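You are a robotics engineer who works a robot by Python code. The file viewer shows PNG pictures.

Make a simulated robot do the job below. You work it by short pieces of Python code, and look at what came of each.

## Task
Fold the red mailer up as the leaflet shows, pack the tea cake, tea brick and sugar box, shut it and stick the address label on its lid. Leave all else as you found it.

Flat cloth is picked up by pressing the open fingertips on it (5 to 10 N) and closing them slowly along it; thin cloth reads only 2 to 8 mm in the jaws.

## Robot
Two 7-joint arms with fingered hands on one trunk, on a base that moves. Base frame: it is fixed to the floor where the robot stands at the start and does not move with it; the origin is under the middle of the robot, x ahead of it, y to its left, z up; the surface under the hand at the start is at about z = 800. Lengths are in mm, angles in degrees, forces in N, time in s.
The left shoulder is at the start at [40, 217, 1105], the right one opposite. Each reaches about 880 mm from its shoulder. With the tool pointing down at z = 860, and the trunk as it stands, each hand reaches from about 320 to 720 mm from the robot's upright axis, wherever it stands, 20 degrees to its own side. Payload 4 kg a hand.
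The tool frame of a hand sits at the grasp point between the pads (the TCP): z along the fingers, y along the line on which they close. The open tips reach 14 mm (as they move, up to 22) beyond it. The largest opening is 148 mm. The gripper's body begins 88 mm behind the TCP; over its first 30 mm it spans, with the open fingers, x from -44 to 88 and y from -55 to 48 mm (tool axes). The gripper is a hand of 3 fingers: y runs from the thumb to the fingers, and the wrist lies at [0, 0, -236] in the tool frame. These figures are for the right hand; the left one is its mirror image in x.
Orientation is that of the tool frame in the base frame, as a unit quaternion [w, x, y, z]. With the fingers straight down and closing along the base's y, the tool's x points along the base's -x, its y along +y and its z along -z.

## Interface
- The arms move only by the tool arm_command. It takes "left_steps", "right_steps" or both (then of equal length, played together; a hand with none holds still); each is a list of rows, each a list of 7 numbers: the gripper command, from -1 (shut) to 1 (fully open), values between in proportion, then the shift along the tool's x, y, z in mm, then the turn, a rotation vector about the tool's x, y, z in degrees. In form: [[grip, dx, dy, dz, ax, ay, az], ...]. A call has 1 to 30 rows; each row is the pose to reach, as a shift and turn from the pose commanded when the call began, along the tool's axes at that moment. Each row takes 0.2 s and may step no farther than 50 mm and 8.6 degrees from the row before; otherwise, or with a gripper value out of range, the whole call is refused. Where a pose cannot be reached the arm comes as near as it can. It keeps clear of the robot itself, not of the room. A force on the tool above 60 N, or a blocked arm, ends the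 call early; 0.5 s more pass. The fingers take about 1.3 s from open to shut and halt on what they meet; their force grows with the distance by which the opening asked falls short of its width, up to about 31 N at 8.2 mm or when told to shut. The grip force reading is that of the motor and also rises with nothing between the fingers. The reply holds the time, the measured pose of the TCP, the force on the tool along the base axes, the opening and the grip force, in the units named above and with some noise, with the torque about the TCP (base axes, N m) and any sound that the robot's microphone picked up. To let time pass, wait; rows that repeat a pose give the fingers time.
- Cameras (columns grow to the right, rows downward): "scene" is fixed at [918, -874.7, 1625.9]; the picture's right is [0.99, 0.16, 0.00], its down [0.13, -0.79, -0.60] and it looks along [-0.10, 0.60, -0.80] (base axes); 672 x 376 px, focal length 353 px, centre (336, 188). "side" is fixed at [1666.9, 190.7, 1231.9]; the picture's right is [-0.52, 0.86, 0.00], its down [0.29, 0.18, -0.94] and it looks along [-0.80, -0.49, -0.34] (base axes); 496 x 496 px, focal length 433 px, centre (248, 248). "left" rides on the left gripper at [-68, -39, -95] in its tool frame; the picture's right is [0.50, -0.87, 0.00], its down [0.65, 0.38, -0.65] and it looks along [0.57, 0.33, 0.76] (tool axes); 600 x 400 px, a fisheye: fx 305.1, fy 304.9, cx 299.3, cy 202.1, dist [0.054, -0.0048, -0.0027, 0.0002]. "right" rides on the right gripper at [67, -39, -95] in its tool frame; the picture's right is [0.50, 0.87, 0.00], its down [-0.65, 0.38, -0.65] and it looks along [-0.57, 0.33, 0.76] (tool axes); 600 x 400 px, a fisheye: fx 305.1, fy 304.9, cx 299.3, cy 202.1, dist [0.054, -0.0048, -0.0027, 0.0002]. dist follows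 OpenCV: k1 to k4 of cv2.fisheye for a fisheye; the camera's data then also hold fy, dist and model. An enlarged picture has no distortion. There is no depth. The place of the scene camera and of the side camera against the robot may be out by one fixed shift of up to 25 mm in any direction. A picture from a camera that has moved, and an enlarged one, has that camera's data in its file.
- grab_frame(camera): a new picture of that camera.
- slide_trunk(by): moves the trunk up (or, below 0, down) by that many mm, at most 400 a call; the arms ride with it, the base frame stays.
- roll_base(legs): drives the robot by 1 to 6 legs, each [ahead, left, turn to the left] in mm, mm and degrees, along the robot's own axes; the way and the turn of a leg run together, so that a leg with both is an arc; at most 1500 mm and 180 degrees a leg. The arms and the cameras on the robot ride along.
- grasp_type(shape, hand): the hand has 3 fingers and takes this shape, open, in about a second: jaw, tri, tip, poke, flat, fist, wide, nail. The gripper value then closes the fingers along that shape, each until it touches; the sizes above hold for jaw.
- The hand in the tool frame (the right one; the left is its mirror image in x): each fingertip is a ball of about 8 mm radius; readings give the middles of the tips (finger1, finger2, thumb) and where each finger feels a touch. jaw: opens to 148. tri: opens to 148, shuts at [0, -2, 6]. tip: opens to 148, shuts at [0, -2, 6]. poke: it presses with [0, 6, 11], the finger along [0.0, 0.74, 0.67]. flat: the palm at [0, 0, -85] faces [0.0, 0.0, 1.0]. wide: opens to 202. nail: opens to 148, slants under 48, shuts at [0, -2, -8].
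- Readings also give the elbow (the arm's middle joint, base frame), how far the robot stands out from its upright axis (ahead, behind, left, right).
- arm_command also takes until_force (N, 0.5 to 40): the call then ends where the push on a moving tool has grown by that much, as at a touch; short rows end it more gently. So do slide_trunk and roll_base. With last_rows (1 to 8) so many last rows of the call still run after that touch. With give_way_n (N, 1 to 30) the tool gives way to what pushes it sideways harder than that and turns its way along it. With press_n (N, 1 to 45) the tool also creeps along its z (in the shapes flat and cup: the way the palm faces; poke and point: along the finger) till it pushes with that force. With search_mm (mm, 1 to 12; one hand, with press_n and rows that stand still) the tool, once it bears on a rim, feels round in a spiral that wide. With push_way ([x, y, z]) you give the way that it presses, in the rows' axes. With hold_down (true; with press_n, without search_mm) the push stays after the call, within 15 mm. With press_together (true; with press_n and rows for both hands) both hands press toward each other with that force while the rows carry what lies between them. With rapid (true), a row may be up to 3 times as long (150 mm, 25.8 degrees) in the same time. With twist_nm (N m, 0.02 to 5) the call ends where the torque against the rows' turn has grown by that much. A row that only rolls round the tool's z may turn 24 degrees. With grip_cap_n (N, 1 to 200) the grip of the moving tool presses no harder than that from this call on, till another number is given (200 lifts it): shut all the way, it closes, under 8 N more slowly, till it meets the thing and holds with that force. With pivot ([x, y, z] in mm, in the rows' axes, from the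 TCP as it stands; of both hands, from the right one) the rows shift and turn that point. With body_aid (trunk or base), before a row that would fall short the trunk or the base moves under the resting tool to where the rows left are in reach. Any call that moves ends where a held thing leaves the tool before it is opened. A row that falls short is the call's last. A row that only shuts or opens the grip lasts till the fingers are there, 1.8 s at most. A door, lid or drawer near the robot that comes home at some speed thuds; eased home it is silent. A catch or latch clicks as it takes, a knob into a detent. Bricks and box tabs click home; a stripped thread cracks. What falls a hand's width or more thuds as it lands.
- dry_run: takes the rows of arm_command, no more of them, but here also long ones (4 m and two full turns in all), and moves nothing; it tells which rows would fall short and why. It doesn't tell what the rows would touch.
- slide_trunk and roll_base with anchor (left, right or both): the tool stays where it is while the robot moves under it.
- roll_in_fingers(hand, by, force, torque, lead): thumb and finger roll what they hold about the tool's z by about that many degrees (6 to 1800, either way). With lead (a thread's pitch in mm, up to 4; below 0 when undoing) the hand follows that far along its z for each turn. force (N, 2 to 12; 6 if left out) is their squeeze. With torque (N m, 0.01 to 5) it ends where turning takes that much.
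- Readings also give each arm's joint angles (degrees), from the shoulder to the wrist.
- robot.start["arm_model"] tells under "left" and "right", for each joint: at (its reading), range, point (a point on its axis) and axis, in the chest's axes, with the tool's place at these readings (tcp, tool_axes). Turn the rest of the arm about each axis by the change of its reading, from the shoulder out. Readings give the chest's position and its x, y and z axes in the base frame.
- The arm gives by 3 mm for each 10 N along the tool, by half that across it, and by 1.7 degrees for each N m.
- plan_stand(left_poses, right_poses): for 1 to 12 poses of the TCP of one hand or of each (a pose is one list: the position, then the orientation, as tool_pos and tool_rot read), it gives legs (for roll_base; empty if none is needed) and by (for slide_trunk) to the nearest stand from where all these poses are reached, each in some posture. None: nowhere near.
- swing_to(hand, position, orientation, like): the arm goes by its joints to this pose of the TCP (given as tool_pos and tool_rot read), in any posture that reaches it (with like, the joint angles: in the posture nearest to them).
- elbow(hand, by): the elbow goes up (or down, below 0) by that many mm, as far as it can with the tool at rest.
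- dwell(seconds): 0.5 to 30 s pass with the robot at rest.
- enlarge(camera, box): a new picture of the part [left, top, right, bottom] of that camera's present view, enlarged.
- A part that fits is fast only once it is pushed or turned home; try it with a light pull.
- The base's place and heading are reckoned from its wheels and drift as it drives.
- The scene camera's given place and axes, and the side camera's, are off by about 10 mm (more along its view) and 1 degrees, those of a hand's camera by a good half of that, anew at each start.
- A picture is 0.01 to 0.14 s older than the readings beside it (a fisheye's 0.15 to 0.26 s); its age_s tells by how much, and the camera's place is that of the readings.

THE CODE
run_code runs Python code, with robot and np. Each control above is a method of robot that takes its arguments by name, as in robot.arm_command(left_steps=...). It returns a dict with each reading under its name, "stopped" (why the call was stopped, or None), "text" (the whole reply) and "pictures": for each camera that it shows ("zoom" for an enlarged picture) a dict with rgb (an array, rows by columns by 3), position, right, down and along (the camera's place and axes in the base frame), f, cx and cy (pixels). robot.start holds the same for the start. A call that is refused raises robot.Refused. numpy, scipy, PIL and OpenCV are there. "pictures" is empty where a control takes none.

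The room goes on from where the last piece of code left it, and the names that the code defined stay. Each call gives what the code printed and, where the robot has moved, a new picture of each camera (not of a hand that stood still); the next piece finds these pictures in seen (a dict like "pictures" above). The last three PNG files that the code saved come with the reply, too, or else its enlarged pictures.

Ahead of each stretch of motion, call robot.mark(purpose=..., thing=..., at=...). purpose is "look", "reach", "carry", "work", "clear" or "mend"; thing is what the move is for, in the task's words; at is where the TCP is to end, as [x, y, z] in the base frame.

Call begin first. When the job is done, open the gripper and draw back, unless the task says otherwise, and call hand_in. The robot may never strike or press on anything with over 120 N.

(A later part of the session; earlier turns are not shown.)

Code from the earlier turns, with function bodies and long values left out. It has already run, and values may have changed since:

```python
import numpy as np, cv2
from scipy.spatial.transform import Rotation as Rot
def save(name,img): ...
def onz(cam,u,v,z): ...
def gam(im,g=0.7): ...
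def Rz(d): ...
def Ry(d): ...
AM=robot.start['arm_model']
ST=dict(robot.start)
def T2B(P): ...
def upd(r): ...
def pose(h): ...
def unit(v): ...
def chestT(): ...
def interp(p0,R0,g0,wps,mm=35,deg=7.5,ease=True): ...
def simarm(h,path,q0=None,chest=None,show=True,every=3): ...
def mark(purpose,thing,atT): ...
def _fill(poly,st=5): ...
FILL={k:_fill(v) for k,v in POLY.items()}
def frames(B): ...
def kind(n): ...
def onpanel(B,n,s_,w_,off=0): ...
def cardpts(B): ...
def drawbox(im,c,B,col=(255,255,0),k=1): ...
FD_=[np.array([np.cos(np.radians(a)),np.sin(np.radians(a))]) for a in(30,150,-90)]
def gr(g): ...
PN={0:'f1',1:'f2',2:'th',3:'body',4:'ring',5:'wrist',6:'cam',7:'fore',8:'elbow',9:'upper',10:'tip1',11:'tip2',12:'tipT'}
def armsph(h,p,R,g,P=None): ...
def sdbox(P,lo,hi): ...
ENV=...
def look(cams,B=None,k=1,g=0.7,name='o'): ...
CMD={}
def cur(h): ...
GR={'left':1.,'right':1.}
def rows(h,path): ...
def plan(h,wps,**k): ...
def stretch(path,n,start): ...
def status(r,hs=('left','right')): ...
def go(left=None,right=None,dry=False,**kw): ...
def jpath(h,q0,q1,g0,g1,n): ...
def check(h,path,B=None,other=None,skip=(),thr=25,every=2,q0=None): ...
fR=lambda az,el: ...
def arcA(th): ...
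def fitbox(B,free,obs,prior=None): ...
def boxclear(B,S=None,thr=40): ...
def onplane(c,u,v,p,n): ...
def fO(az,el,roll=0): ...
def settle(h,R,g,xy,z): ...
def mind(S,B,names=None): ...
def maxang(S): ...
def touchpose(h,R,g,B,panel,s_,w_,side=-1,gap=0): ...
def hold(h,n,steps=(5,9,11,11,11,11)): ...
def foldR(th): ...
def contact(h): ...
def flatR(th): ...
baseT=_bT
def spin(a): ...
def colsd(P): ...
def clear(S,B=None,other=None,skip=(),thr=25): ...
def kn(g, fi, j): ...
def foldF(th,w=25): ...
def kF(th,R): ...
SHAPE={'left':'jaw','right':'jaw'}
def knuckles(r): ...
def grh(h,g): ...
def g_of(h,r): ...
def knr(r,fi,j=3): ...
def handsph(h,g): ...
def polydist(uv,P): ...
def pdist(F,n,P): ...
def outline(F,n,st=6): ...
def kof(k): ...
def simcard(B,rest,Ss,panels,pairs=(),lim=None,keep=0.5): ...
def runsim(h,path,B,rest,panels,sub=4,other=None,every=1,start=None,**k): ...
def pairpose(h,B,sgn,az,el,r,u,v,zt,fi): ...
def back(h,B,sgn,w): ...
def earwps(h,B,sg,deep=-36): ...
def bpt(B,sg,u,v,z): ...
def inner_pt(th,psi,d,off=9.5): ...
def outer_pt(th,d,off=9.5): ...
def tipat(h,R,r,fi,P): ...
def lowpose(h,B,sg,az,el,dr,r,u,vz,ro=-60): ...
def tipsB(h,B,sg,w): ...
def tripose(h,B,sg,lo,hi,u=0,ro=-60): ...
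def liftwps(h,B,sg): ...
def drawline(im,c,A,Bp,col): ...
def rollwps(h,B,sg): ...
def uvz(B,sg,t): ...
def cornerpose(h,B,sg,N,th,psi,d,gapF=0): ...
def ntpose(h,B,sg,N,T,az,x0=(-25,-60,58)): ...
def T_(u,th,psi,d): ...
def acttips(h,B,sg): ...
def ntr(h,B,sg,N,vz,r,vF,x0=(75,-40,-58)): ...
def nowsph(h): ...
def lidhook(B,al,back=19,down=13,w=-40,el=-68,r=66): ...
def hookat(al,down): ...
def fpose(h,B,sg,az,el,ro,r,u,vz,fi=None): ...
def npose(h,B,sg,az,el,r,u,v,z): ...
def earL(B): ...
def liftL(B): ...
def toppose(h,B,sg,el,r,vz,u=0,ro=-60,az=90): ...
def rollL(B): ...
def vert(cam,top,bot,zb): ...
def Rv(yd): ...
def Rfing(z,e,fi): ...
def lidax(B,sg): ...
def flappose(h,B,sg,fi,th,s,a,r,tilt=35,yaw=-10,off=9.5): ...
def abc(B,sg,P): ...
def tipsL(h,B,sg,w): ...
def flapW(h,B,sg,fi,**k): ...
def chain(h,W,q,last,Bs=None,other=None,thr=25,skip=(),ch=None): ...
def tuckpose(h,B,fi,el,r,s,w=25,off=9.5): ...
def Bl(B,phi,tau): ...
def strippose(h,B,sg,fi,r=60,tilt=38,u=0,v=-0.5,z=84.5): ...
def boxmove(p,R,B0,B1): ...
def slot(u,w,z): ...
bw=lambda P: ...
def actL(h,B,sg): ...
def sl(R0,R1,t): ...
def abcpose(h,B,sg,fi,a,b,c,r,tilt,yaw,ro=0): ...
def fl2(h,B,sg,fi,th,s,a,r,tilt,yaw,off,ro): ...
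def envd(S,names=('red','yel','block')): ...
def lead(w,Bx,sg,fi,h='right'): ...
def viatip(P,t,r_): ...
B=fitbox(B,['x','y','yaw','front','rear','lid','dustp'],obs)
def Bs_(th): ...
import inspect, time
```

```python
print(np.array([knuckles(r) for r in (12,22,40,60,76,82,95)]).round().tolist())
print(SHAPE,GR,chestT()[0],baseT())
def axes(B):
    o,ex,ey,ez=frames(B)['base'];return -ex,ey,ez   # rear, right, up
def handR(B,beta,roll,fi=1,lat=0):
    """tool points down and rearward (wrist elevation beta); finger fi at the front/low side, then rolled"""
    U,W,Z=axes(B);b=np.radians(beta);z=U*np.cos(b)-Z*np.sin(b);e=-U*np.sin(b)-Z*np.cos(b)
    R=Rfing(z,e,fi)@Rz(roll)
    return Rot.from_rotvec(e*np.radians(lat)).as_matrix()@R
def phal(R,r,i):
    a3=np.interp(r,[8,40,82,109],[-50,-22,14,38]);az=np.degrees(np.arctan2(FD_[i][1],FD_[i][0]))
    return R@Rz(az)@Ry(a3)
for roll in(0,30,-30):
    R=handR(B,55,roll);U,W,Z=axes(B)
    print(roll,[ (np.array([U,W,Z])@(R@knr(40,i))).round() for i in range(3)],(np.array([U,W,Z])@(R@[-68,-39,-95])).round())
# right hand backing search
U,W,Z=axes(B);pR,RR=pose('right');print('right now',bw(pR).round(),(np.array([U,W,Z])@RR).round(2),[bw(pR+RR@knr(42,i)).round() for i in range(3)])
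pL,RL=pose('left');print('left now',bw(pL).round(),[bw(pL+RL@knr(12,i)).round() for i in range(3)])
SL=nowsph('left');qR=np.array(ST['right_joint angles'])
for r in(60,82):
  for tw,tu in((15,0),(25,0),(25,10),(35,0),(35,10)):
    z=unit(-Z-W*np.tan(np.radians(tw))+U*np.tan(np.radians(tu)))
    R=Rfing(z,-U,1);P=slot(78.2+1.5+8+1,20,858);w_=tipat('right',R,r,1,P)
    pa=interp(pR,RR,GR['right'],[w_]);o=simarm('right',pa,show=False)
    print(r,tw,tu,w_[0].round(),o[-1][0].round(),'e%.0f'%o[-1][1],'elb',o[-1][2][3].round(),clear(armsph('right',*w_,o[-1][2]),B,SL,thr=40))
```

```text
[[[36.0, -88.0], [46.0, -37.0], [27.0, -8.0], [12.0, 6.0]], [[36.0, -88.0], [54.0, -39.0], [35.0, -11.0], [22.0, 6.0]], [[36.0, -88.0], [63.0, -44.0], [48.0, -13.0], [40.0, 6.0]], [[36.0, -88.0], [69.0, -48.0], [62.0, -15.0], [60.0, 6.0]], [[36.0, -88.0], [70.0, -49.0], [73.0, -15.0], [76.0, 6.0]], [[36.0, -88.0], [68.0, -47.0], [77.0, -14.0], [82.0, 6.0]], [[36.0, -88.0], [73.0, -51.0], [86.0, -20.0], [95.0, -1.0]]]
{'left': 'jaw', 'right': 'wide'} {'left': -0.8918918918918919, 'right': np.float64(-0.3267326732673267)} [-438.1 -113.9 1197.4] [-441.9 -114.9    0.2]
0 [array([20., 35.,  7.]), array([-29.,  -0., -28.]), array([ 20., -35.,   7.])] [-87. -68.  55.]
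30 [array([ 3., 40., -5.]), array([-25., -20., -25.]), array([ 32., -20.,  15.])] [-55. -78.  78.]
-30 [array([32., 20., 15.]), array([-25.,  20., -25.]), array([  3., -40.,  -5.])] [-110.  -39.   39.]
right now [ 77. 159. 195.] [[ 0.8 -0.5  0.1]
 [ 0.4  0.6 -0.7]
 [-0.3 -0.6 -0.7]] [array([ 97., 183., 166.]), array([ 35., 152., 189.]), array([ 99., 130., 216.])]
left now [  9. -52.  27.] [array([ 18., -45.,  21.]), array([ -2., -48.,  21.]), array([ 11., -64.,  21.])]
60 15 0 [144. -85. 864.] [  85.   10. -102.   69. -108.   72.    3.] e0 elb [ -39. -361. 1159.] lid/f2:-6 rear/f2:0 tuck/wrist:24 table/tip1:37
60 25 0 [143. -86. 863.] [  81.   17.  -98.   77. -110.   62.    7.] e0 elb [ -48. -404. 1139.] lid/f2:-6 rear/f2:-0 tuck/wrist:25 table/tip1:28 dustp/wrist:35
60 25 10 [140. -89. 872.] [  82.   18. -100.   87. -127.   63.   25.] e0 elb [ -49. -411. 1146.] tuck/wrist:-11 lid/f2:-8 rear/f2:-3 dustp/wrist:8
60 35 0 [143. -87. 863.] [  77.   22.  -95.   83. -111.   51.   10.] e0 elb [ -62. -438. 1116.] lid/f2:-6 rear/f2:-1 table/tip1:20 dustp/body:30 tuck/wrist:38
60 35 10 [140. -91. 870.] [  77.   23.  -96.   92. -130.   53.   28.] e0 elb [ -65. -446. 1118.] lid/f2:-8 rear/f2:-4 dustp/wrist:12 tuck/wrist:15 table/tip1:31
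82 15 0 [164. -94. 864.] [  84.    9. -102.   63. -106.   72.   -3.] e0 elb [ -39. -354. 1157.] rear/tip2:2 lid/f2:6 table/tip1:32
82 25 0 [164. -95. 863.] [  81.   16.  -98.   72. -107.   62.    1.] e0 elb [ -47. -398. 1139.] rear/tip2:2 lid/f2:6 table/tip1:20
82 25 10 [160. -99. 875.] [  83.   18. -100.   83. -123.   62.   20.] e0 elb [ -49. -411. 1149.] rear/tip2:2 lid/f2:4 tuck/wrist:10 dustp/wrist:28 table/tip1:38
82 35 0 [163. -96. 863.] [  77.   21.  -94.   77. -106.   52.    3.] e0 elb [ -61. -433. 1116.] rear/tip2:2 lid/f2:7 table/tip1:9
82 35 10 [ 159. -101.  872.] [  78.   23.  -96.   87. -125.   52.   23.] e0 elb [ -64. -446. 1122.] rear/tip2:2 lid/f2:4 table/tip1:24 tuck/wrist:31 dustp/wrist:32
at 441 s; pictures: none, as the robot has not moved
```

```python
def roll_seq(B,keys,s0,w0,A=0,sub=6):
    """keys: (phi,tau,beta,roll,lat,r). finger A rolls without slip on the tuck's outer face"""
    K=np.array(keys,float);out=[];s,w=s0,w0;prev=None
    for j in range(len(K)):
        for t in (np.arange(1,sub+1)/sub if j else [1.]):
            k=K[j] if j==0 else K[j-1]+(K[j]-K[j-1])*t
            b=Bl(B,k[0],k[1]);R=handR(B,k[2],k[3],1,k[4]);o,ss,ww,nn=frames(b)['tuck'];Ft=np.column_stack([ss,ww,nn])
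            rel=Ft.T@phal(R,k[5],A)
            if prev is not None:
                om=Rot.from_matrix(rel@prev.T).as_rotvec()*np.sign(np.linalg.det(Ft)) if np.linalg.det(rel@prev.T)>0 else None
                v=np.cross(om,[0,0,-8.])*1.0;s+=v[0];w+=v[1]
            prev=rel
        P=onpanel(b,'tuck',s,w,-9.5);out.append(dict(wp=tipat('left',R,k[5],A,P),B=b,s=s,w=w,k=k))
    return out
print(np.linalg.det(np.column_stack(frames(B)['tuck'][1:])))
keys=[(88.3,0,62,0,0,14.3),(88,15,50,0,0,14),(87.5,35,43,0,0,13),(87,52,40,0,0,12.8),(85,66,40,0,0,13.7),(82,76,42,12,0,26),(78,88,46,28,0,45),(72,98,50,38,0,60),(62,102,54,38,0,60),(50,103,56,38,0,60),(38,106,58,38,0,60),(28,109,58,38,0,60),(23,109,58,38,0,60),(19,108,62,38,0,60)]
SEQ=roll_seq(B,keys,58,5)
z=unit(-Z-W*np.tan(np.radians(25)));RB=Rfing(z,-U,1);BACK=tipat('right',RB,88,1,slot(78.2+1.5+8+1,15,858))
oR=simarm('right',interp(pR,RR,GR['right'],[BACK]),show=False);SR=armsph('right',*BACK,oR[-1][2])
gL=GR['left']
EX=[(slot(2,-42,925),Rot.from_rotvec(W*0).as_matrix()@sl(RL,handR(B,80,0),0.5),g_of('left',14)),(slot(25,-20,1060),handR(B,70,0),g_of('left',26)),(slot(60,-9,1112),handR(B,63,0),g_of('left',28))]
q,last=chain('left',EX,np.array(ST['left_joint angles']),(pL,RL,gL),B,SR,30)
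for d in SEQ:
    print(d['k'][:3],'s%.0f w%.0f'%(d['s'],d['w']),end='');q,last=chain('left',[d['wp']],q,last,d['B'],SR,14)
print(AM['left']['range'])
```

```text
-0.9999999999999998
  [ 34.  31. 925.] [ 100.   34. -112.  110. -116.   82.  100.] elb [ -87.  283. 1244.] e0 dustm/th:14
  [  46.    1. 1060.] [ 113.   36. -105.  118. -115.   83.   95.] elb [-115.  296. 1316.] e0 tuck/tip1:24
  [  74.  -23. 1112.] [ 116.   34. -102.  114. -115.   82.   95.] elb [-115.  283. 1336.] e0 tuck/tip1:9
[88.3  0.  62. ] s58 w5  [  84.  -29. 1089.] [ 113.   33. -103.  114. -119.   80.   98.] elb [-106.  278. 1322.] e0 tuck/f1:0
[88. 15. 50.] s58 w5  [  69.  -22. 1087.] [ 112.   38. -103.  128. -136.   77.  113.] elb [-120.  309. 1307.] e0 tuck/tip1:0
[87.5 35.  43. ] s60 w5  [  48.  -14. 1081.] [ 110.   42. -105.  137. -151.   79.  122.] elb [-129.  327. 1293.] e0 tuck/tip1:0
[87. 52. 40.] s62 w5  [  32.   -8. 1071.] [ 109.   44. -107.  143. -160.   82.  126.] elb [-133.  336. 1282.] e0 tuck/tip2:0
[85. 66. 40.] s65 w5  [  16.   -0. 1057.] [ 110.   45. -110.  144. -160.   80.  128.] elb [-137.  341. 1283.] e11 tuck/tip1:0
[82. 76. 42.] s66 w4  [   7.   19. 1041.] [ 117.   45. -122.  144. -159.   70.  122.] elb [-153.  347. 1310.] e15 tuck/tip1:0
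[78. 88. 46.] s69 w4  [   5.   41. 1026.] [ 125.   45. -135.  144. -158.   61.  112.] elb [-167.  347. 1338.] e14 tuck/tip1:0
[72. 98. 50.] s71 w5  [   4.   56. 1008.] [ 126.   45. -140.  144. -158.   59.  103.] elb [-170.  347. 1341.] e6 tuck/tip1:1
[ 62. 102.  54.] s74 w5  [-12.  63. 980.] [ 123.   45. -141.  144. -157.   59.  101.] elb [-163.  348. 1329.] e3 tuck/tipT:-4 lid/tipT:2
[ 50. 103.  56.] s76 w5  [-28.  70. 948.] [ 117.   46. -141.  144. -161.   61.  100.] elb [-156.  355. 1299.] e6 tuck/th:-7 lid/th:1
[ 38. 106.  58.] s78 w5  [-34.  72. 910.] [  88.   56. -112.  144. -164.   80.   77.] elb [-176.  390. 1181.] e4 tuck/th:-8 lid/th:-8
[ 28. 109.  58.] s80 w5  [-32.  72. 880.] [  78.   56. -104.  140. -164.   79.   71.] elb [-185.  393. 1144.] e7 lid/th:-6 front/f1:-5 tuck/th:1
[ 23. 109.  58.] s81 w5  [-31.  71. 865.] [  75.   56. -102.  138. -164.   77.   69.] elb [-188.  393. 1132.] e10 front/f1:-8 lid/th:-7 tuck/th:1
[ 19. 108.  62.] s82 w5  [-30.  71. 854.] [  81.   53. -112.  136. -164.   76.   75.] elb [-166.  378. 1149.] e7 front/f1:-7 lid/th:-7 tuck/th:3
[[-66.0, 170.0], [-23.0, 147.0], [-147.0, 147.0], [2.0, 144.0], [-164.0, 164.0], [-164.0, 164.0], [-172.0, 172.0]]
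at 441 s; pictures: none, as the robot has not moved
```

```python
def roll_seq(B,keys,s0,w0,A=0,sub=6):
    K=np.array(keys,float);out=[];s,w=s0,w0;prev=None
    for j in range(len(K)):
        for t in (np.arange(1,sub+1)/sub if j else [1.]):
            k=K[j] if j==0 else K[j-1]+(K[j]-K[j-1])*t
            b=Bl(B,k[0],k[1]);R=handR(B,k[2],k[3],1,k[4]);o,ss,ww,nn=frames(b)['tuck'];Ft=np.column_stack([ss,ww,nn])
            rel=Ft.T@phal(R,k[5],A)
            if prev is not None:
                v=np.cross(Rot.from_matrix(rel@prev.T).as_rotvec(),[0,0,-8.]);s+=v[0];w+=v[1]
            prev=rel
        P=onpanel(b,'tuck',s,w,-9.5);out.append(dict(wp=tipat('left',R,k[5],A,P),B=b,s=s,w=w,k=k))
    return out
SEQ=roll_seq(B,keys,58,5)
print([(round(d['s']),round(d['w'])) for d in SEQ])
cp,cR=chestT()
def chs(dx,dy,dth,dz):
    b=baseT();ax=np.array([b[0],b[1],0]);return (Rz(dth)@(cp-ax)+ax+[dx,dy,dz],Rz(dth)@cR)
for opt in[(0,0,0,0),(0,0,0,100),(0,0,0,150),(0,0,15,0),(-40,0,15,0),(-60,0,0,0),(-30,-60,15,0),(-30,0,20,60)]:
    ch=chs(*opt);pa=interp(pL,RL,gL,EX+[d['wp'] for d in SEQ],mm=30,deg=8);o=simarm('left',pa,chest=ch,show=False);Q=np.array([x[0] for x in o])
    o2=simarm('right',interp(pR,RR,GR['right'],[BACK]),chest=ch,show=False)
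    print(opt,'err',round(max(x[1] for x in o[1:])),'qmin',Q.min(0).round(),'qmax',Q.max(0).round(),'| right',o2[-1][0].round(),round(o2[-1][1]))
for zz in(1700,1800,1900):
    print(robot.plan_stand(left_poses=[[float(v) for v in T2B([-150,100,zz])]+list(ST['left_tool_rot'])]))
```

```text
[(58, 5), (58, 5), (56, 5), (54, 5), (51, 5), (50, 6), (47, 6), (45, 5), (42, 5), (40, 5), (38, 5), (36, 5), (35, 5), (34, 5)]
(0, 0, 0, 0) err 3 qmin [  91.   31. -147.  101. -164.   53.   94.] qmax [ 129.   48. -102.  144. -114.   83.  127.] | right [  81.   14.  -98.   68. -105.   62.   -1.] 0
(0, 0, 0, 100) err 32 qmin [  58.   28. -116.   92. -164.   71.   61.] qmax [ 106.   56.  -90.  137. -123.   79.  128.] | right [  71.   10. -100.   56. -102.   53.   -7.] 0
(0, 0, 0, 150) err 42 qmin [  44.   25. -117.   85. -164.   65.   54.] qmax [ 101.   55.  -73.  132. -124.   76.  129.] | right [  66.    5. -100.   45.  -97.   50.  -15.] 0
(0, 0, 15, 0) err 0 qmin [  89.   11. -127.   86. -158.   55.   84.] qmax [ 113.   31.  -97.  133. -110.   82.  121.] | right [  80.   37.  -97.   86. -113.   61.   13.] 0
(-40, 0, 15, 0) err 0 qmin [  88.    7. -125.   74. -153.   51.   77.] qmax [ 111.   30.  -98.  124. -108.   82.  116.] | right [  80.   33.  -96.   75. -107.   61.    2.] 0
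(-60, 0, 0, 0) err 0 qmin [  90.   26. -129.   86. -158.   58.   79.] qmax [ 115.   47. -102.  132. -111.   82.  120.] | right [ 80.   4. -96.  40. -95.  67. -24.] 0
(-30, -60, 15, 0) err 0 qmin [  89.   15. -125.   78. -149.   50.   66.] qmax [ 111.   40.  -99.  127. -107.   81.  110.] | right [  80.   25.  -96.   72. -109.   61.    8.] 0
(-30, 0, 20, 60) err 0 qmin [  81.   -0. -133.   65. -162.   43.   81.] qmax [ 108.   23.  -99.  121. -111.   78.  118.] | right [  74.   39.  -98.   78. -109.   53.    9.] 0
{'stopped': None, 'text': 'legs: None\nby: None', 'legs': None, 'by': None, 'pictures': {}}
{'stopped': None, 'text': 'legs: None\nby: None', 'legs': None, 'by': None, 'pictures': {}}
{'stopped': None, 'text': 'legs: None\nby: None', 'legs': None, 'by': None, 'pictures': {}}
at 441 s; pictures: scene, side
```

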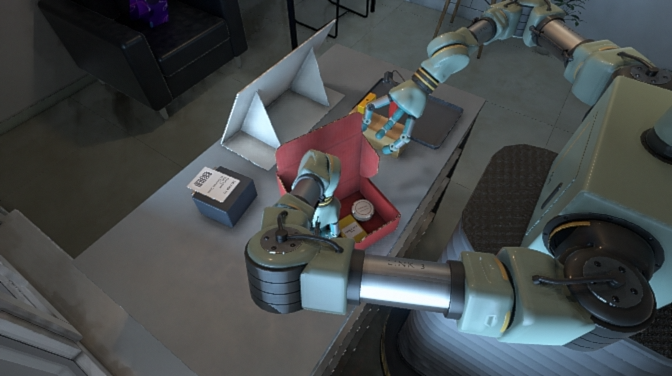

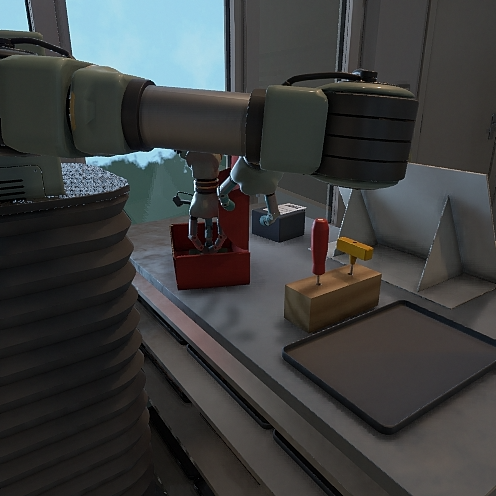

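```python
mark('reach','tuck flap of the mailer',pose('left')[0])
r=upd(robot.roll_base(legs=[[0,0,15]],anchor='both'));CMD.clear();status(r);print(baseT(),chestT()[0],bw(pose('left')[0]),bw(pose('right')[0]))
```

```text
t=444.0 stopped: None [] {'left_touch': [None, None, [-1.2, -3.4, 6.3]]}
  left p [ 43.4  38.6 829. ] z [   1.   -0. -100.] F [-0.5 -0.4 25.2] M [0.06, 0.03, 0.03] w 10.9 gf 11.2 q [  87.   11. -111.   84. -114.   80.   95.] elb [-123.  243. 1169.]
  right p [  25.9 -179.3  996.6] z [ 32.  62. -72.] F [ 0.1 -0.5 -0.3] M [0.01, 0.0, 0.0] w 67.4 gf 0.1 q [  80.   71.  -85.  139. -130.   57.   42.] elb [-117. -595. 1175.]
[-441.  -110.4   15.6] [-437.9 -113.9 1195.7] [  7.8 -53.2  27.5] [ 76.9 154.2 195.1]
at 444 s; pictures: scene, side
```

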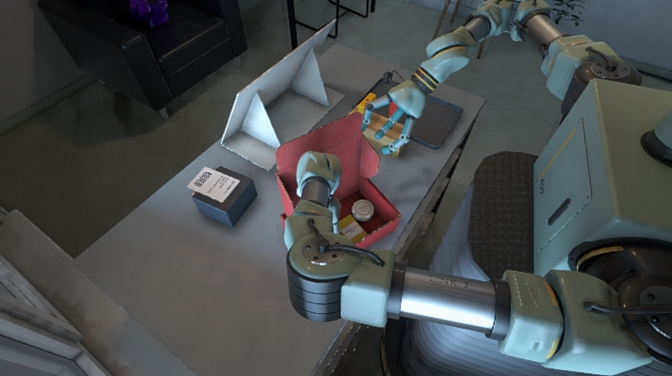

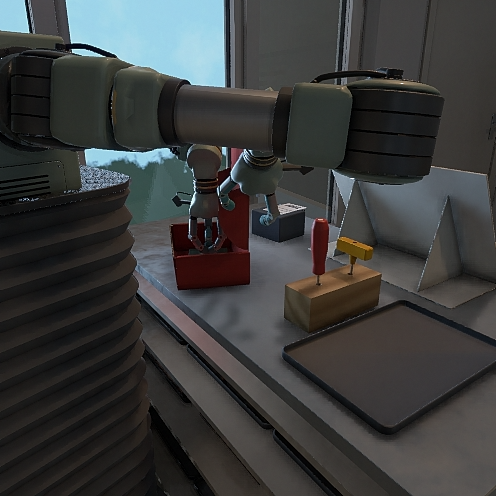

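```python
pR,RR=pose('right');pL,RL=pose('left');SL=nowsph('left')
z=unit(-Z-W*np.tan(np.radians(25)));RB=Rfing(z,-U,1)
BACK=tipat('right',RB,88,1,slot(78.2+1.5+8+0,15,858))
PRE=(BACK[0]+U*14,RB,BACK[2])
W1=(slot(150,140,975),sl(RR,RB,0.45),g_of('right',52))
W2=(slot(190,60,905),sl(RR,RB,0.9),g_of('right',80))
paR=plan('right',[W1,W2,PRE]);o=check('right',paR,B,SL,thr=35,every=1)
go(right=paR,dry=True);print()
```

```text
0 [  46. -187.  993.] [  81.   70.  -86.  133. -124.   57.   34.] elb [-112. -593. 1176.]  dustp/tip2:26 lid/tip2:31
1 [  77. -194.  984.] [  83.   67.  -87.  125. -118.   59.   25.] elb [ -99. -581. 1178.]  dustp/tip2:21 lid/tip2:21
2 [ 102. -195.  973.] [  84.   64.  -89.  118. -114.   62.   19.] elb [ -83. -566. 1179.]  dustp/tip2:24 lid/tip2:24
3 [ 125. -185.  957.] [  84.   59.  -90.  111. -113.   63.   15.] elb [ -64. -545. 1175.]  lid/tip2:25 dustp/tip2:25
4 [ 145. -167.  936.] [  83.   54.  -91.  104. -113.   64.   13.] elb [ -43. -516. 1169.]  dustp/f2:27 lid/tip2:28
5 [ 161. -145.  914.] [  83.   48.  -93.   98. -113.   64.   12.] elb [ -25. -484. 1161.]  lid/tip2:26
6 [ 173. -126.  893.] [  81.   43.  -94.   92. -113.   64.   10.] elb [ -13. -457. 1152.]  lid/tip2:22 rear/tip2:24
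7 [ 181. -105.  870.] [  79.   39.  -94.   86. -113.   63.   10.] elb [  -4. -430. 1139.]  rear/tip2:18 lid/tip2:19 table/tip1:27
8 [184. -96. 861.] [  79.   37.  -94.   84. -113.   62.    9.] elb [  -2. -419. 1134.]  rear/tip2:14 table/tip1:18 lid/f2:20
every row is in reach
right fingertips at the last pose, as now bent (base frame): [[719.0, -196.0, 840.0], [734.0, -266.0, 855.0], [668.0, -238.0, 870.0]]
at 444 s; pictures: scene, side
```

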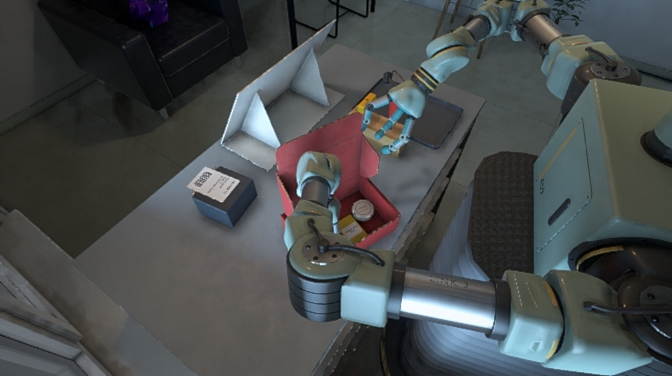

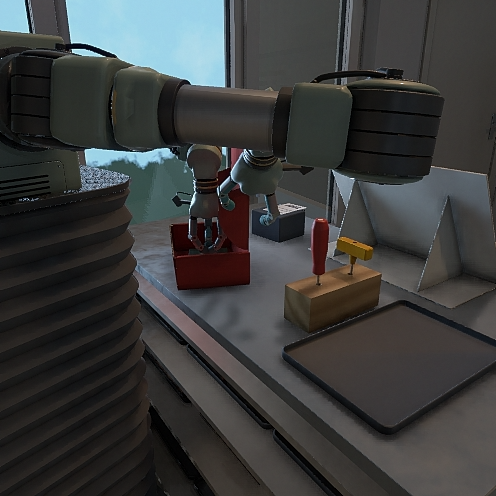

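```python
mark('reach','rear wall of the mailer',BACK[0])
r=go(right=paR)
print([l for l in r['text'].split('\n') if 'fingertips' in l or 'tips' in l])
c=look([('right',None),('side',[150,135,320,305]),('scene',[260,105,420,285])],B,k=1.5)
```

```text
t=446.4 stopped: None [] {'left_touch': [None, None, [-1.8, -3.1, 7.2]]}
  right p [181.2 -97.6 858.7] z [ 17.  39. -91.] F [-0.1  0.5 -0.9] M [0.04, -0.0, 0.02] w 153.2 gf 0.1 q [  79.   38.  -94.   86. -114.   63.   11.] elb [  -2. -424. 1133.]
['left_fingertips: [[-6.7, 4.5, 1.8], [6.6, 4.7, 1.4], [-0.5, -4.7, 2.1]]', 'right_fingertips: [[75.2, 44.5, 3.5], [-75.9, 44.0, 2.7], [-0.2, -87.9, 3.5]]']
at 448 s; pictures: scene, right, side, o0.png, o1.png, o2.png
```

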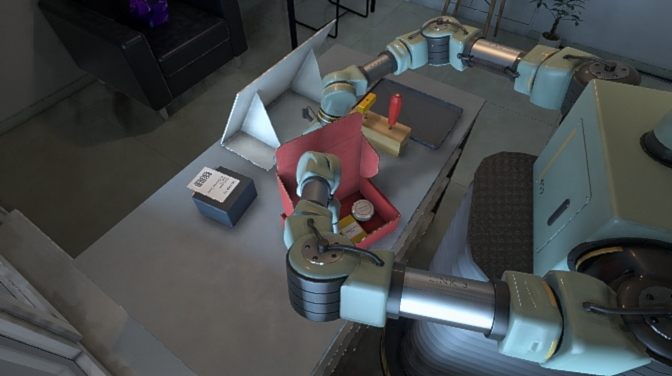

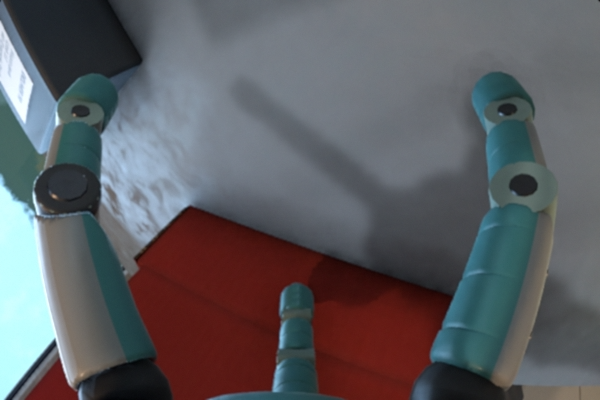

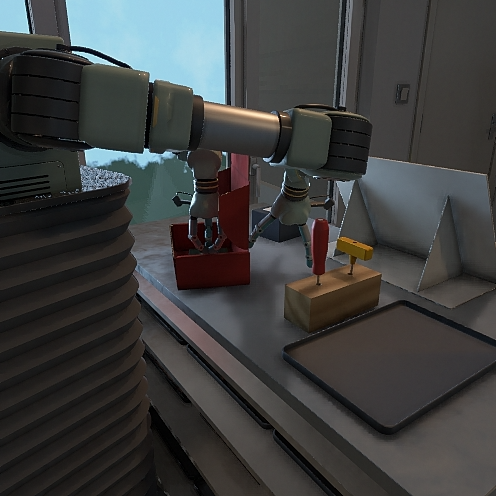

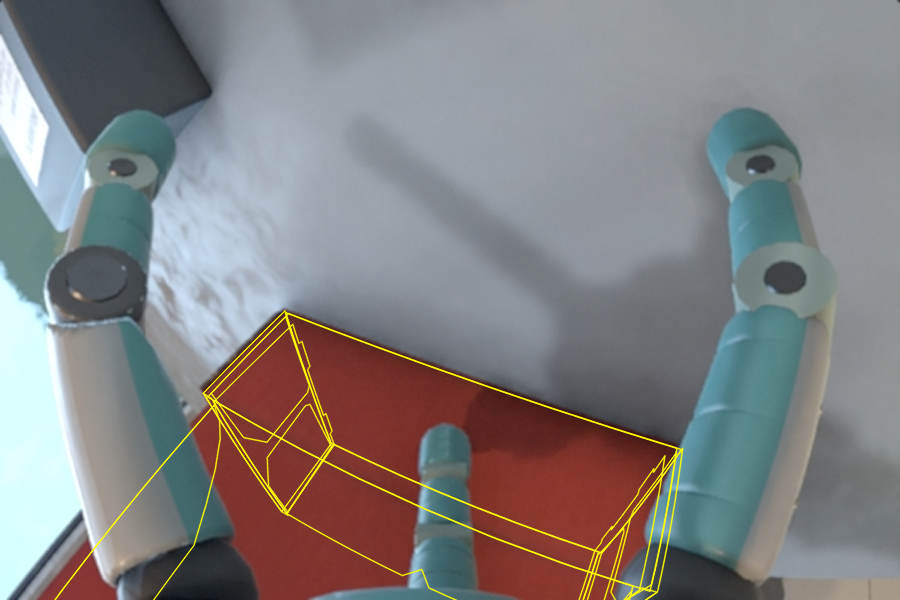

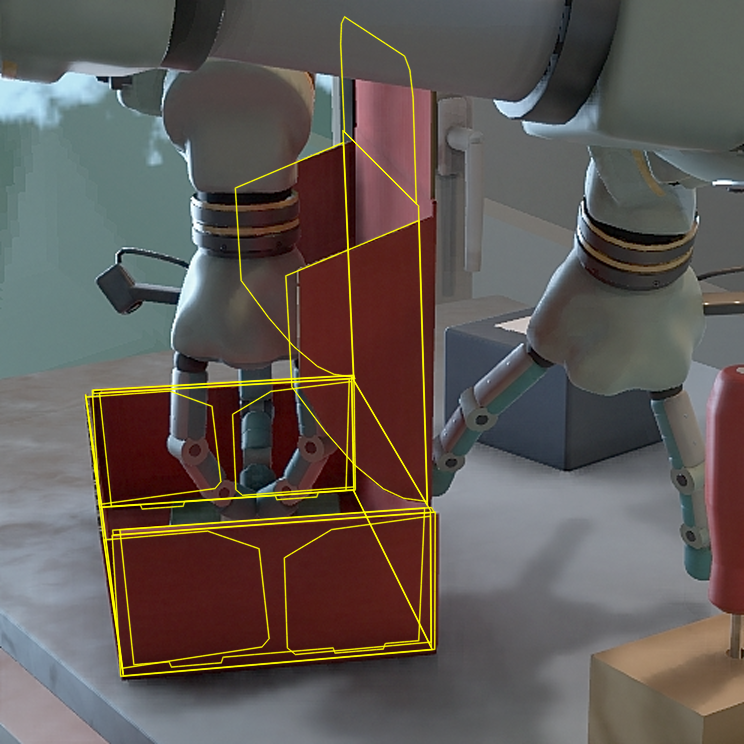

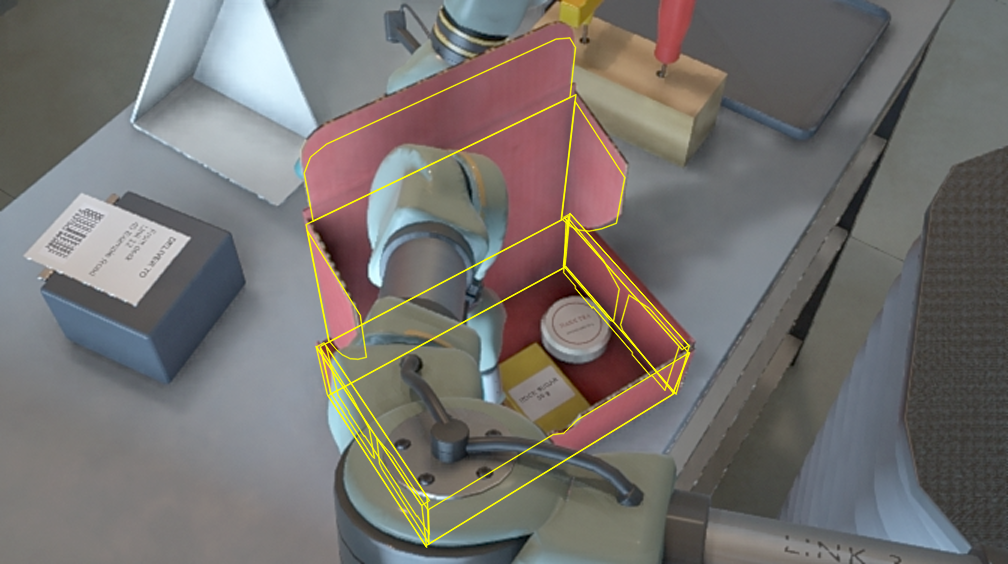

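```python
B=dict(B,rear=89.5,lid=-2.0)
pR,RR=pose('right');tipR=pR+RR@np.array(ST['right_fingertips'][1]);print(bw(tipR))
p0,R0,g0=cur('right');dR=slot(78.2+1.5+8+1.0,15,858)-tipR;dR[2]=0;print(dR)
BACK=(p0+dR,R0,g0);SR=nowsph('right')
pL,RL=pose('left');gL=GR['left']
EX=[(slot(4,-46,900),sl(RL,handR(B,85,0),0.25),g_of('left',13)),(slot(0,-32,980),sl(RL,handR(B,76,0),0.7),g_of('left',18)),(slot(30,-12,1070),handR(B,68,0),g_of('left',28))]
paL=plan('left',EX);o=check('left',paL,B,SR,thr=30,every=1)
go(left=paL,dry=True);print()
```

```text
[100.2  17.2  54.4]
[-9.7  6.5  0. ]
0 [ 42.  38. 848.] [  89.   11. -111.   85. -113.   81.   93.] elb [-122.  244. 1181.]  dustm/body:9 innerm/th:11 stripm/th:11 sidem/th:17 earRm/th:20 lid/body:26 earFm/th:29 rear/f1:29
1 [ 39.  35. 879.] [  92.   12. -110.   88. -112.   83.   91.] elb [-124.  249. 1203.]  dustm/th:12 innerm/th:30 stripm/th:30
2 [ 36.  32. 910.] [  96.   13. -109.   92. -111.   84.   90.] elb [-128.  255. 1225.]  dustm/th:10
3 [ 31.  29. 941.] [  99.   15. -107.   97. -112.   84.   90.] elb [-135.  265. 1246.]  dustm/th:15
4 [ 28.  24. 971.] [ 102.   16. -105.  101. -112.   83.   89.] elb [-142.  273. 1265.]  dustm/th:23
5 [  29.   17. 1001.] [ 105.   18. -103.  104. -112.   83.   89.] elb [-149.  278. 1281.]  
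6 [  34.    8. 1030.] [ 107.   18. -101.  105. -112.   82.   89.] elb [-154.  279. 1296.]  
7 [  43.   -3. 1059.] [ 109.   18.  -99.  105. -113.   81.   88.] elb [-157.  277. 1308.]  
8 [  48.   -8. 1070.] [ 110.   18.  -99.  105. -113.   81.   87.] elb [-158.  276. 1313.]  
every row is in reach
left fingertips at the last pose, as now bent (base frame): [[793.0, -378.0, 1053.0], [793.0, -367.0, 1057.0], [784.0, -374.0, 1057.0]]
at 450 s; pictures: scene, side
```

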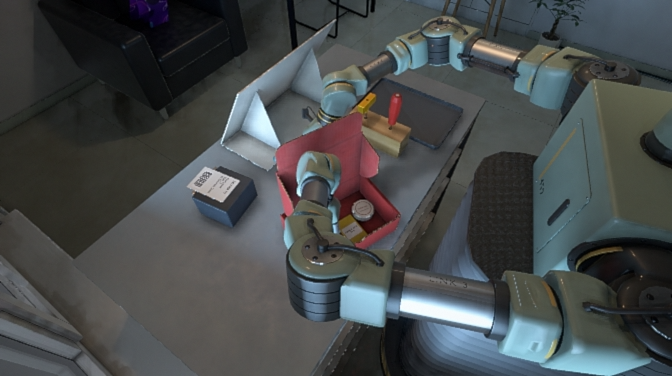

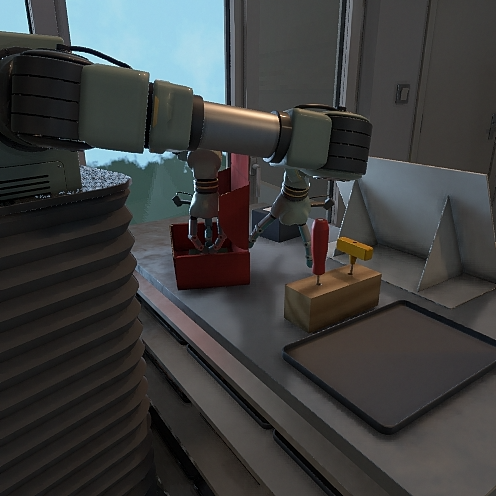

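```python
EX=[(slot(3,-48,860),sl(RL,handR(B,88,0),0.1),g_of('left',12)),(slot(-3,-34,920),sl(RL,handR(B,84,0),0.35),g_of('left',13)),(slot(0,-24,990),sl(RL,handR(B,76,0),0.75),g_of('left',18)),(slot(32,-10,1080),handR(B,68,0),g_of('left',28))]
paL=plan('left',EX);o=check('left',paL,B,SR,thr=22,every=1)
mark('reach','tuck flap of the mailer',EX[-1][0])
r=go(left=paL,right=plan('right',[BACK]));CMD.pop('left',None)
print(bw(pose('left')[0]),EX[-1][0],np.degrees(np.linalg.norm(Rot.from_matrix(pose('left')[1].T@EX[-1][1]).as_rotvec())))
pR,RR=pose('right');print(bw(pR+RR@np.array(ST['right_fingertips'][1])))
c=look([('left',None),('side',[150,135,320,305]),('scene',[260,105,420,285])],B,k=1.5)
```

```text
0 [ 39.  37. 848.] [  89.   11. -111.   86. -113.   82.   93.] elb [-122.  244. 1182.]  dustm/body:11 innerm/th:13 stripm/th:13 sidem/th:19
1 [ 33.  33. 880.] [  93.   12. -110.   90. -112.   83.   93.] elb [-125.  250. 1205.]  dustm/th:19
2 [ 27.  27. 911.] [  96.   13. -108.   94. -111.   85.   91.] elb [-127.  254. 1227.]  dustm/th:21
3 [ 25.  22. 944.] [  99.   14. -107.   98. -111.   85.   91.] elb [-133.  261. 1248.]  
4 [ 25.  17. 976.] [ 102.   16. -105.  102. -112.   84.   90.] elb [-141.  269. 1268.]  
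5 [  26.   11. 1007.] [ 105.   17. -103.  104. -112.   83.   89.] elb [-148.  274. 1286.]  
6 [  33.    3. 1038.] [ 108.   17. -101.  105. -112.   83.   89.] elb [-154.  276. 1301.]  
7 [  44.   -6. 1068.] [ 110.   17.  -99.  105. -112.   82.   87.] elb [-157.  274. 1314.]  
8 [  49.  -11. 1080.] [ 110.   17.  -98.  104. -112.   82.   87.] elb [-158.  272. 1319.]  
t=453.5 stopped: None [] {}
  left p [  46.4  -10.7 1068.5] z [ 33. -14. -93.] F [0.2 0.1 0.6] M [0.02, 0.02, 0.0] w 39.7 gf 0.0 q [ 110.   17.  -98.  106. -113.   82.   88.] elb [-155.  273. 1310.]
  right p [173.3 -90.6 860.8] z [ 17.  39. -91.] F [-0.5  0.4  0.5] M [0.02, -0.01, 0.02] w 153.9 gf 0.1 q [  79.   38.  -94.   89. -116.   63.   14.] elb [   1. -423. 1136.]
[ 29.8  -9.  267. ] [  48.8  -10.6 1080. ] 0.8004972519283678
[90.1 13.8 56.5]
at 455 s; pictures: scene, right, left, side, o0.png, o1.png, o2.png
```

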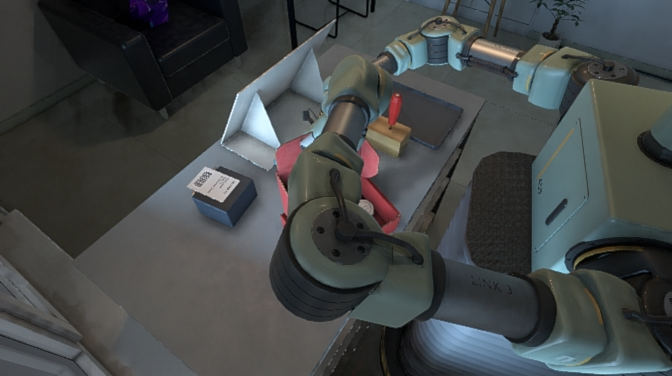

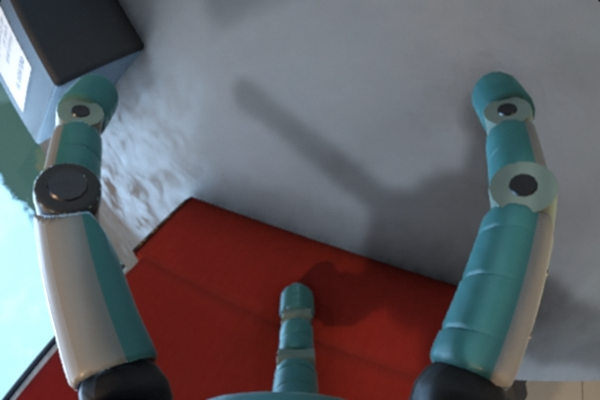

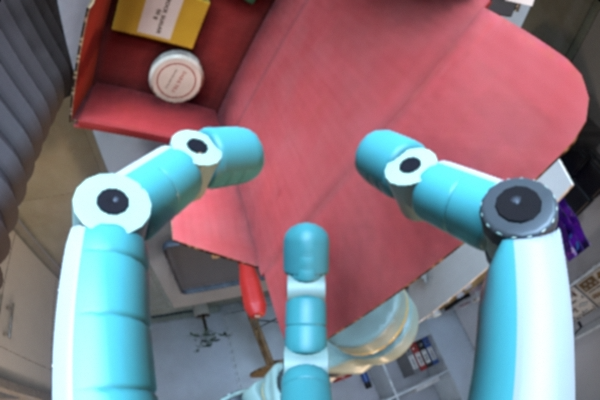

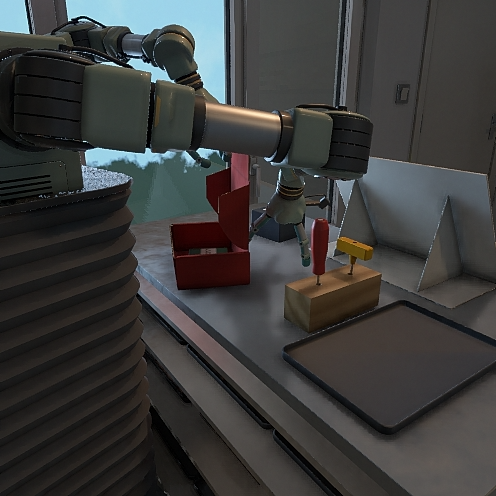

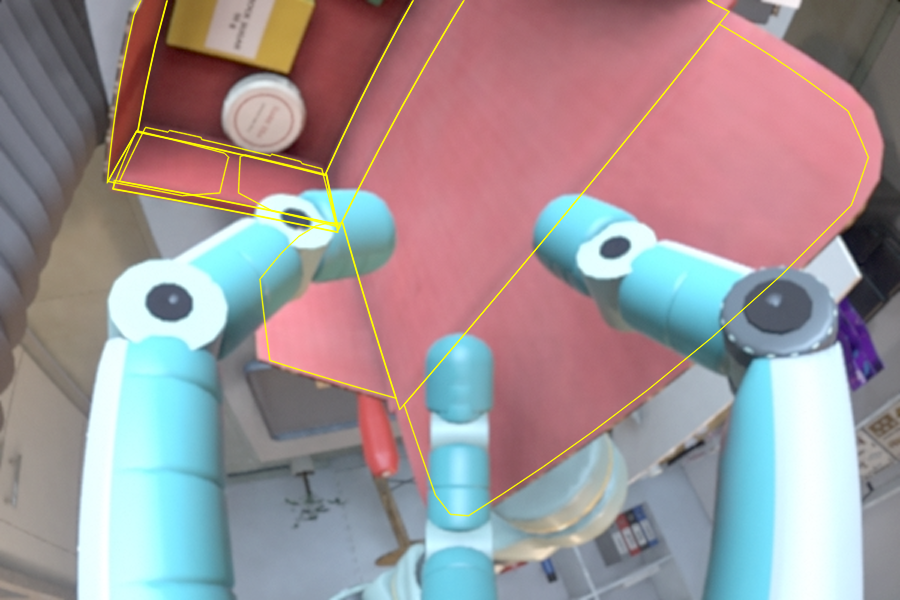

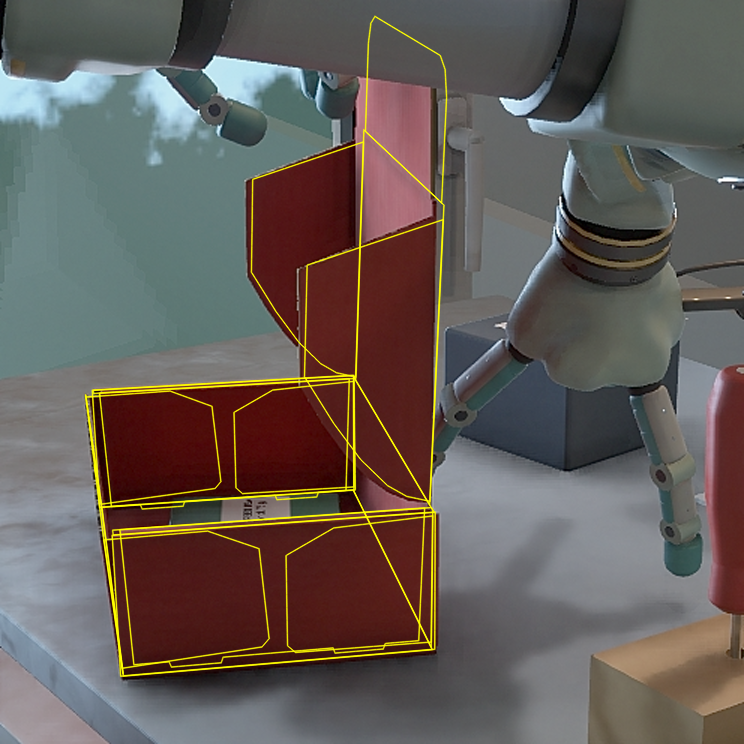

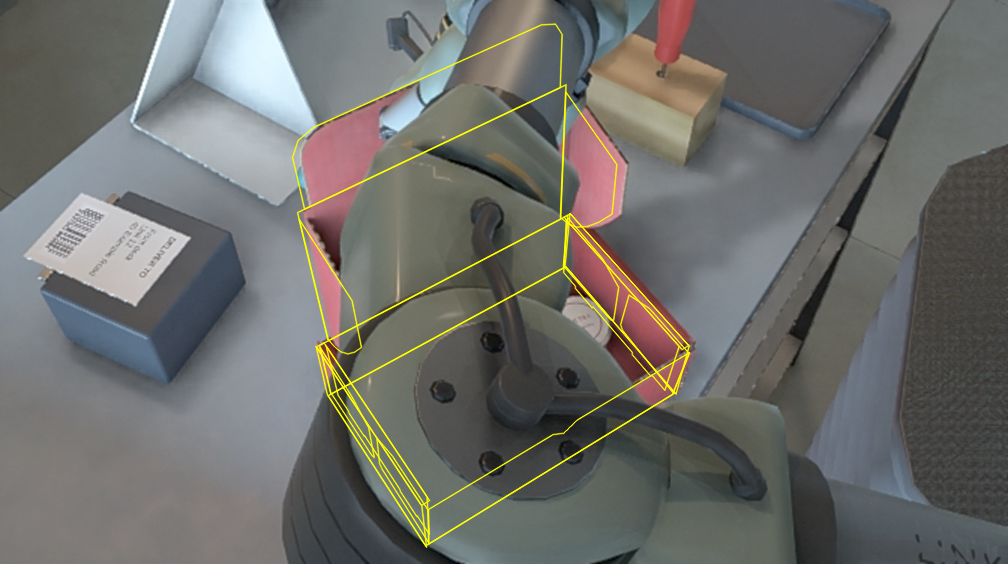

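```python
cl=c[0]
print('sugar corners',[bw(onz(cl,x/1.5,y/1.5,z_)).round() for x,y,z_ in((167,43,803),(290,74,803),(172,30,820))])
im=cv2.resize(gam(cl['raw']['rgb'],0.9),None,fx=2.5,fy=2.5,interpolation=cv2.INTER_CUBIC)
b=Bl(B,90.5,0);save('a.png',drawbox(im.copy(),cl,b,k=2.5))
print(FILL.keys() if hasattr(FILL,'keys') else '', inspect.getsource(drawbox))
c2=look([('left',[60,0,260,133])],B,k=1)
```

```text
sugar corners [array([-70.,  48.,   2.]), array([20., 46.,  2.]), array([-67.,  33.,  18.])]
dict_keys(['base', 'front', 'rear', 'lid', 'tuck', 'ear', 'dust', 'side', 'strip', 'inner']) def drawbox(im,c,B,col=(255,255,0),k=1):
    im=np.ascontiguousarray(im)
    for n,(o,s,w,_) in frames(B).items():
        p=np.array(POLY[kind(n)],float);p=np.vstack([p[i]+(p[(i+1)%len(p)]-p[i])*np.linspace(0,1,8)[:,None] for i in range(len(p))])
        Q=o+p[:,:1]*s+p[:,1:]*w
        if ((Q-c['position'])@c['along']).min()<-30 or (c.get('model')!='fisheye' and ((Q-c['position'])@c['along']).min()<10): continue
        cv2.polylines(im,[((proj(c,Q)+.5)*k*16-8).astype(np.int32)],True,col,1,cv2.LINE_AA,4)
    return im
at 457 s; pictures: a.png, o0.png
```

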